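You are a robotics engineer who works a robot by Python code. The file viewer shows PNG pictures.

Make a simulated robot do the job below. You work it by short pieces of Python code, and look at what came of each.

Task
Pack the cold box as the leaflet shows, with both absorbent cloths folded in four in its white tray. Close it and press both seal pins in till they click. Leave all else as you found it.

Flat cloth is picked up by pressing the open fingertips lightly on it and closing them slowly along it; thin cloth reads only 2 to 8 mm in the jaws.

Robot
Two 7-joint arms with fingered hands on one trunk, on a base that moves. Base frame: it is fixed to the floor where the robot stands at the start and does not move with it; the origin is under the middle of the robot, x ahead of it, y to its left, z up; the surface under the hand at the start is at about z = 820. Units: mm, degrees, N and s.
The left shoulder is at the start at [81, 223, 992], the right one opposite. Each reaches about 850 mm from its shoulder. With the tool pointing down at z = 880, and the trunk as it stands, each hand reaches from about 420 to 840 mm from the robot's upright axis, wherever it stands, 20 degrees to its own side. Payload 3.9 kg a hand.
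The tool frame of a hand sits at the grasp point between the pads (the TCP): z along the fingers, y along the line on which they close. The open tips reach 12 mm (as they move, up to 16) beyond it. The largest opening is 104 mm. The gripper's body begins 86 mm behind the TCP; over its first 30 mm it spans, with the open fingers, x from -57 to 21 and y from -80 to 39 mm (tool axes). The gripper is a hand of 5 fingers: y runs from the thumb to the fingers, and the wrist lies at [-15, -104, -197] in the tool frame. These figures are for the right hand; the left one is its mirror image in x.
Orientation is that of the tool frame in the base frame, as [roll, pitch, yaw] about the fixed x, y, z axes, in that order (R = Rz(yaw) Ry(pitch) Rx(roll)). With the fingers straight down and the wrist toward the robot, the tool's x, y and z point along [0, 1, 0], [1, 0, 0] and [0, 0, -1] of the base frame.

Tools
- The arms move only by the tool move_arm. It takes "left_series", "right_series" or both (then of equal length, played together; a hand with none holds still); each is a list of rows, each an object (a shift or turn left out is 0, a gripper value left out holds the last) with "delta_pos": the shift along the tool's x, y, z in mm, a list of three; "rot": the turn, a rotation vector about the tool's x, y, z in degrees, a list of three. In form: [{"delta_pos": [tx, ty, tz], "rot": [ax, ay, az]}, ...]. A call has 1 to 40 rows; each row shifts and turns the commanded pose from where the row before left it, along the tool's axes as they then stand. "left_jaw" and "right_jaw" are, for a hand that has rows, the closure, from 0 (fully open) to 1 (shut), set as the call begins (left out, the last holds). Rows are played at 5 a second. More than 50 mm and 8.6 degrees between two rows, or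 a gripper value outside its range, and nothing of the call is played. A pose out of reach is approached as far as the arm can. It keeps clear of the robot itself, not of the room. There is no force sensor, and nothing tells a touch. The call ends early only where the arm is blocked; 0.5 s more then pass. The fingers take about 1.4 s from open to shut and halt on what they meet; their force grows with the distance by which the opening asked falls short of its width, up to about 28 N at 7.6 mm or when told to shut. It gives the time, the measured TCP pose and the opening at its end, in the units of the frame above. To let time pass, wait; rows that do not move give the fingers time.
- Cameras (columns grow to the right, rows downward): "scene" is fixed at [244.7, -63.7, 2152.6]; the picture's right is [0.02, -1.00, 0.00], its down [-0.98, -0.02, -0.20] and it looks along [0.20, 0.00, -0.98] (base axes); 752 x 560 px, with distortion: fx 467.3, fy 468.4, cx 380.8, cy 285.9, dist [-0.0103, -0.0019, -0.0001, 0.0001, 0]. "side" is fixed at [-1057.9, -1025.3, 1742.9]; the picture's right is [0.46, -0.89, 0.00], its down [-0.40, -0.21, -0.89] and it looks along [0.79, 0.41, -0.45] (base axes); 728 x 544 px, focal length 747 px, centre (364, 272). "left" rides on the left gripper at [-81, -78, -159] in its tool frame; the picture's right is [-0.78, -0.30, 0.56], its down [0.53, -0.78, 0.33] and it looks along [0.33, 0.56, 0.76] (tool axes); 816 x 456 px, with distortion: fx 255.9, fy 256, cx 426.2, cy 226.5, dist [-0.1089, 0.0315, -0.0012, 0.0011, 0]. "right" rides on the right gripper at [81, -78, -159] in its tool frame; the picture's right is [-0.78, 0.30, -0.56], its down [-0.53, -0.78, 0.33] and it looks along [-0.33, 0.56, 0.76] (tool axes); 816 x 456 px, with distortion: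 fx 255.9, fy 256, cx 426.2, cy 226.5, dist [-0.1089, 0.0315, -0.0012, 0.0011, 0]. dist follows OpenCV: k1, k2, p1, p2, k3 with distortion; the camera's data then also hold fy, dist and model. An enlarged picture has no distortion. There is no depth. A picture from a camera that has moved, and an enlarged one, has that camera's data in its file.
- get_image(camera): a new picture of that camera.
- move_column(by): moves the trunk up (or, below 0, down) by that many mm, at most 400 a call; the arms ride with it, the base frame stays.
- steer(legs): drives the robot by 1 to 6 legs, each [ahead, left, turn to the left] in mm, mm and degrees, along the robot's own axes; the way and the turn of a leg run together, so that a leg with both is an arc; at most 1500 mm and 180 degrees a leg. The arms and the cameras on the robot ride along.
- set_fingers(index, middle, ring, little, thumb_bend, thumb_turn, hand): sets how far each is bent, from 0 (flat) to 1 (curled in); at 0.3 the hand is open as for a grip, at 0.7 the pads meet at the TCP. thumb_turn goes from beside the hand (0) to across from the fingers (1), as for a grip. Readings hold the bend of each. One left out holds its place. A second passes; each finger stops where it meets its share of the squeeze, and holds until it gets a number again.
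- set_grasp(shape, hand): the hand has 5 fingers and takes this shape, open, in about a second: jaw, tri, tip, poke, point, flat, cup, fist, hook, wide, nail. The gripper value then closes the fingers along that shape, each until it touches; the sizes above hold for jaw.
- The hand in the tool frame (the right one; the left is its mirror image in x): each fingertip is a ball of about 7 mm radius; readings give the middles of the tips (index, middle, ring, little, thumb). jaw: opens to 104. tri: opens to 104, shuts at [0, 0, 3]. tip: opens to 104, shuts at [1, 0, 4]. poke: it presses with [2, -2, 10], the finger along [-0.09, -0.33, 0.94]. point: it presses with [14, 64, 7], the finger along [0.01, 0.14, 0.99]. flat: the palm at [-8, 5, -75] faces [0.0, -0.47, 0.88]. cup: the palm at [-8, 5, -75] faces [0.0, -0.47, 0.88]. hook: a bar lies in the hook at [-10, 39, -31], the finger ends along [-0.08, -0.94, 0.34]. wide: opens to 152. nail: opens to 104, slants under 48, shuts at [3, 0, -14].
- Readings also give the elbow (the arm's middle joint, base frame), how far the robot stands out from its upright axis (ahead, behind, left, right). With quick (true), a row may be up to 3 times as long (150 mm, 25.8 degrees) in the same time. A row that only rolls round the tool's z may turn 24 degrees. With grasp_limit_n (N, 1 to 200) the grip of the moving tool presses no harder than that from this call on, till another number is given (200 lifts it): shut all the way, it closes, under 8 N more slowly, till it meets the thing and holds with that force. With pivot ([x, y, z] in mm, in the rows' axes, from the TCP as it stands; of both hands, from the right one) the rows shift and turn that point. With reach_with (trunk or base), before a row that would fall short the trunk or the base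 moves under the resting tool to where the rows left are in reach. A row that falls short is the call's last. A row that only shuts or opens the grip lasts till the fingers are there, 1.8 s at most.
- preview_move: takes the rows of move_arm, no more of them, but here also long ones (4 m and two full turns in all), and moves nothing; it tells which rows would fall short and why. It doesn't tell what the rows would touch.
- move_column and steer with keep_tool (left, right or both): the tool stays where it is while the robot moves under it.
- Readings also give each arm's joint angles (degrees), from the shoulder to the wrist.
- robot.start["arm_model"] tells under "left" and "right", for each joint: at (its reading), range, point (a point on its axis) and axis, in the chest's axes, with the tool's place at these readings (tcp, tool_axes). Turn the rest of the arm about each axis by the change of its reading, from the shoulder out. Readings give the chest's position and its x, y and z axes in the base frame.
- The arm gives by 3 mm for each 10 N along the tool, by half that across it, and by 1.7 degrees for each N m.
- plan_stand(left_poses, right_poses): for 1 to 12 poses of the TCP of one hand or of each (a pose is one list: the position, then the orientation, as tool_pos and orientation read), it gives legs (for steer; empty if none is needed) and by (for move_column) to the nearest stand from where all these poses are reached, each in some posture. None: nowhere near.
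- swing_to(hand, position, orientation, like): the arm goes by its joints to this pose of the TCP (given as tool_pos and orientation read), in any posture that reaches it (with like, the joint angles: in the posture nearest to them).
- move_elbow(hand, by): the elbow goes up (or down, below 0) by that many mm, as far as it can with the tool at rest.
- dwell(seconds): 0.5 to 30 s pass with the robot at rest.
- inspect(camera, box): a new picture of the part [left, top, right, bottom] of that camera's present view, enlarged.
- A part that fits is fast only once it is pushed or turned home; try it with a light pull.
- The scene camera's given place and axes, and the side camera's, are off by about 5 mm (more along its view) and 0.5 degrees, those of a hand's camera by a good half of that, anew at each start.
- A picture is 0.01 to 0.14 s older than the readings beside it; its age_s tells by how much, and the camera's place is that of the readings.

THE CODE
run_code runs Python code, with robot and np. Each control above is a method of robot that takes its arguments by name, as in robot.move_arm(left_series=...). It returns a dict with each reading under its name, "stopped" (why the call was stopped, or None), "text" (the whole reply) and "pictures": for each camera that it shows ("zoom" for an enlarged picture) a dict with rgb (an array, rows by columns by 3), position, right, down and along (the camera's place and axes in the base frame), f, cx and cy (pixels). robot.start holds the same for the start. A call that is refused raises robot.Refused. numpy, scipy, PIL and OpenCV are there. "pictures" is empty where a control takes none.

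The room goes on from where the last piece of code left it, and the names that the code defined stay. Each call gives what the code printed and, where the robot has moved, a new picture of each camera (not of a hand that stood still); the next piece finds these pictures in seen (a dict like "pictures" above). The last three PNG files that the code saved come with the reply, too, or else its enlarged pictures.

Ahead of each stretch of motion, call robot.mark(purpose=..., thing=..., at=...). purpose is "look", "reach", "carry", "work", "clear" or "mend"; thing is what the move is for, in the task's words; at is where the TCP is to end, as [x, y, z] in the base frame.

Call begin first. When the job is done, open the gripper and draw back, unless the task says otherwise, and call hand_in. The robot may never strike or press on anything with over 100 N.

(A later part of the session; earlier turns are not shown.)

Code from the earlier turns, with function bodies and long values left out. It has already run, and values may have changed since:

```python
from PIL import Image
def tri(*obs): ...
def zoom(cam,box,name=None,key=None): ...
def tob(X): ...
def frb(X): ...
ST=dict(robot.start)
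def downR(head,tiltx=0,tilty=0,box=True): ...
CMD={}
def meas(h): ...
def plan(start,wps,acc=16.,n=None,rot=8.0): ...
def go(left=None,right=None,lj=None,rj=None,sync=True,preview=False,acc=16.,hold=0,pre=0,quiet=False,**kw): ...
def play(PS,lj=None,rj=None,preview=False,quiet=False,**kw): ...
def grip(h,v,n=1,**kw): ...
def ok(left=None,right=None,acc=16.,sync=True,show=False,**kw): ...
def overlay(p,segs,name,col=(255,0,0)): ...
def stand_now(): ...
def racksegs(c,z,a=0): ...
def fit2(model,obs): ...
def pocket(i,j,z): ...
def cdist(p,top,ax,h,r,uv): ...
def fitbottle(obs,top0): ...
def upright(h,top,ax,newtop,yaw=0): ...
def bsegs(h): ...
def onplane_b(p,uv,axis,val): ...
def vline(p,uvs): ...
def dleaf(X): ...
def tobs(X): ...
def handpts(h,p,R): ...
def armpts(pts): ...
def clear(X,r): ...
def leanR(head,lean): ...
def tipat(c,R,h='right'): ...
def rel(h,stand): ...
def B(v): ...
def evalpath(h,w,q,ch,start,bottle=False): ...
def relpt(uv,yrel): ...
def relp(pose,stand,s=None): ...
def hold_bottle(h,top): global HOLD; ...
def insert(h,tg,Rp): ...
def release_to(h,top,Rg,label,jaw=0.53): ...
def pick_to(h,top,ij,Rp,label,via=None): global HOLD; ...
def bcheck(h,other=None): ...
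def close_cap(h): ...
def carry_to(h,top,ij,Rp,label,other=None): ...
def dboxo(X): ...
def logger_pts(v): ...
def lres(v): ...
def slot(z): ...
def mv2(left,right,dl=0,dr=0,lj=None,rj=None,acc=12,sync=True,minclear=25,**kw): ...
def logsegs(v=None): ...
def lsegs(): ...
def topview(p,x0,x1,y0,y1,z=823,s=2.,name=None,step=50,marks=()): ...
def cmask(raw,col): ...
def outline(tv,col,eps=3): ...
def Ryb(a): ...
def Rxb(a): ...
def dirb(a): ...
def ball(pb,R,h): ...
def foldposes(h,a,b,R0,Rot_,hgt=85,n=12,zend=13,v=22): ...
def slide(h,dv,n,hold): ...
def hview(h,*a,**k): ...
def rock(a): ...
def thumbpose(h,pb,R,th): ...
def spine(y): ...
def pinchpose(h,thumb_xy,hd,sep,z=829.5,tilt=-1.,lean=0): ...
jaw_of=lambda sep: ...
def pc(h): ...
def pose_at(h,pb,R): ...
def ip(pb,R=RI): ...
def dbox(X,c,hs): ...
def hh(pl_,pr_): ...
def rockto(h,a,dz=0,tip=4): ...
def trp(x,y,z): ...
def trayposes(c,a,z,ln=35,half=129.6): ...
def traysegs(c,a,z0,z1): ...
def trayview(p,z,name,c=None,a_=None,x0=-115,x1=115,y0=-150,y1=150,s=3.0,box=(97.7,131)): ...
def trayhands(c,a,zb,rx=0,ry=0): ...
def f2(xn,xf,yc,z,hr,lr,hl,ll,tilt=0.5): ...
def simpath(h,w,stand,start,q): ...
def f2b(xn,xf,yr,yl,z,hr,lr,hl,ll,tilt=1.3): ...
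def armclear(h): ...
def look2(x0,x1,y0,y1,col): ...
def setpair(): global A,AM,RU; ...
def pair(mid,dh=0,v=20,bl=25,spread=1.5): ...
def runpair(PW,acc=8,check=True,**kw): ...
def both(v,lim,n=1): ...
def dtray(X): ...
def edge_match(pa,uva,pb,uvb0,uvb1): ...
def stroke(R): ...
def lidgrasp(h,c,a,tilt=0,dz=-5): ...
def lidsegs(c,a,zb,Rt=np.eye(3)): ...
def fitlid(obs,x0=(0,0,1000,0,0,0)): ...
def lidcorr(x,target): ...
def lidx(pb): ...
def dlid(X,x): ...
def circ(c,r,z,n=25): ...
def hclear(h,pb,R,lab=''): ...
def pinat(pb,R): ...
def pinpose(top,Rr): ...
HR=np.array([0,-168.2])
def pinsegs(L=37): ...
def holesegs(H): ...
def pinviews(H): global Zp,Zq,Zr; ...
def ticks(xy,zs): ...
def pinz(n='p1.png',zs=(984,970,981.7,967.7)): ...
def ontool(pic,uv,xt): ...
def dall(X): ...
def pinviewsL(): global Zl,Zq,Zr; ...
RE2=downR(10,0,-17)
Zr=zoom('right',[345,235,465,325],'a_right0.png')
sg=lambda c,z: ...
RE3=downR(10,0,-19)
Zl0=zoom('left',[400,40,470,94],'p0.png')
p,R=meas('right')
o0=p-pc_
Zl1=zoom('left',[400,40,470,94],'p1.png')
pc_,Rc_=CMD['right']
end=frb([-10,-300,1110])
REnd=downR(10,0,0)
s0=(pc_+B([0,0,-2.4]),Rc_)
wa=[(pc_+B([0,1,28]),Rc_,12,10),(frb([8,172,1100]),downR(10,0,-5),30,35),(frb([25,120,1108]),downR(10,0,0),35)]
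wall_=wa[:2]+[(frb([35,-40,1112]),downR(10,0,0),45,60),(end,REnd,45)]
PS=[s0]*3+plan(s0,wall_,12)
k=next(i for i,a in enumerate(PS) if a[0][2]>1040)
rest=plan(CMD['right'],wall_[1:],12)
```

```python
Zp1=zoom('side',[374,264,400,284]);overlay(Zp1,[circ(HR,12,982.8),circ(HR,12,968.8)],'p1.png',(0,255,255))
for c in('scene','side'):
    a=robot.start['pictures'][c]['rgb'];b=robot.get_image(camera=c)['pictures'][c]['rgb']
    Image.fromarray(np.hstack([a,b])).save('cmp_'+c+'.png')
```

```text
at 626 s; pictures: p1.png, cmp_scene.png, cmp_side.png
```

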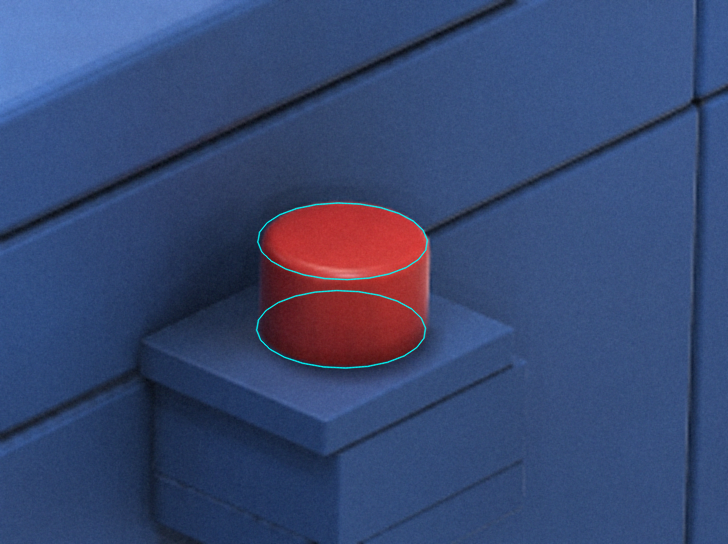

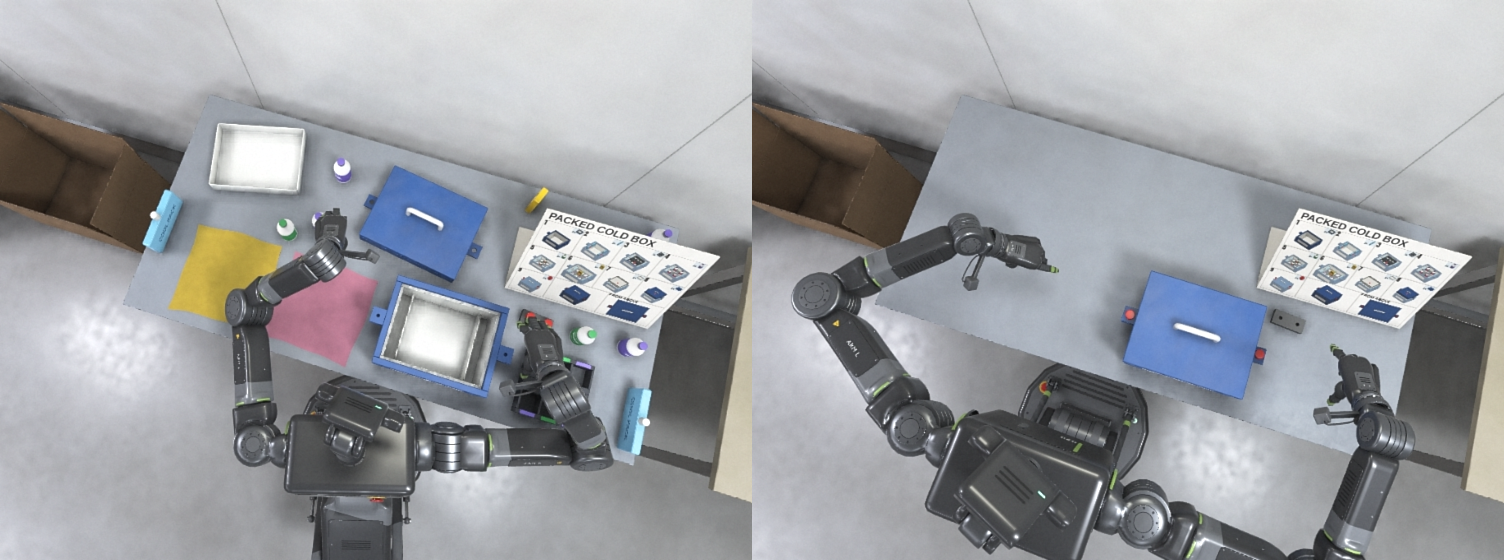

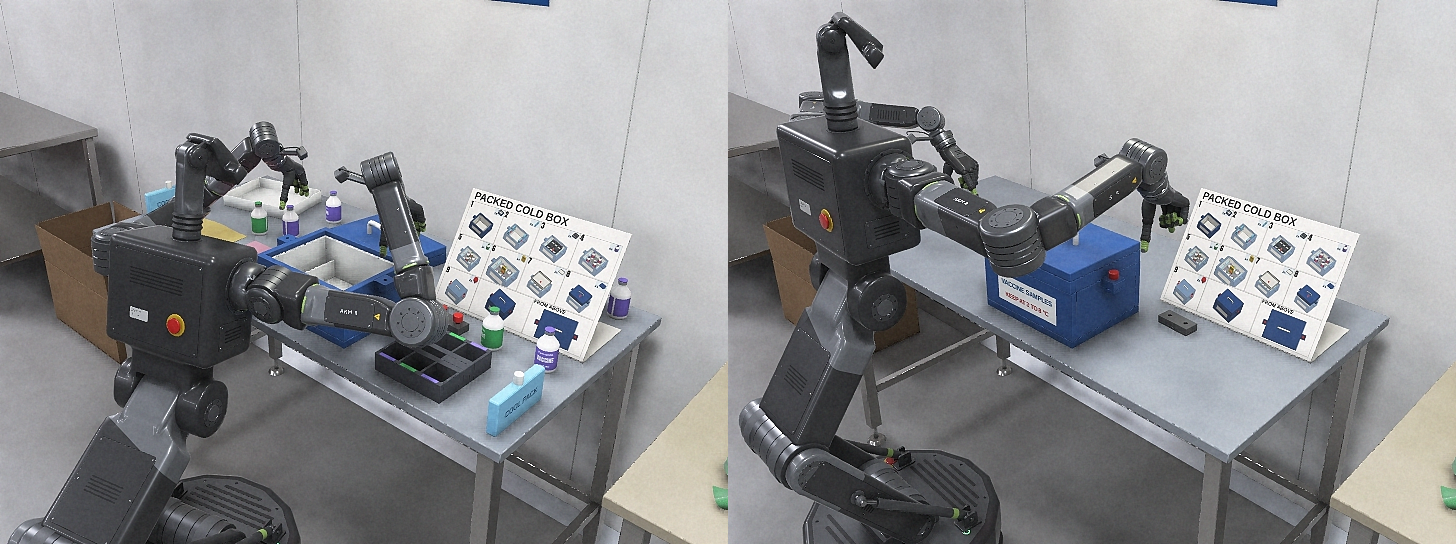

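Request:
hand_in()

```text
Handed in.
```

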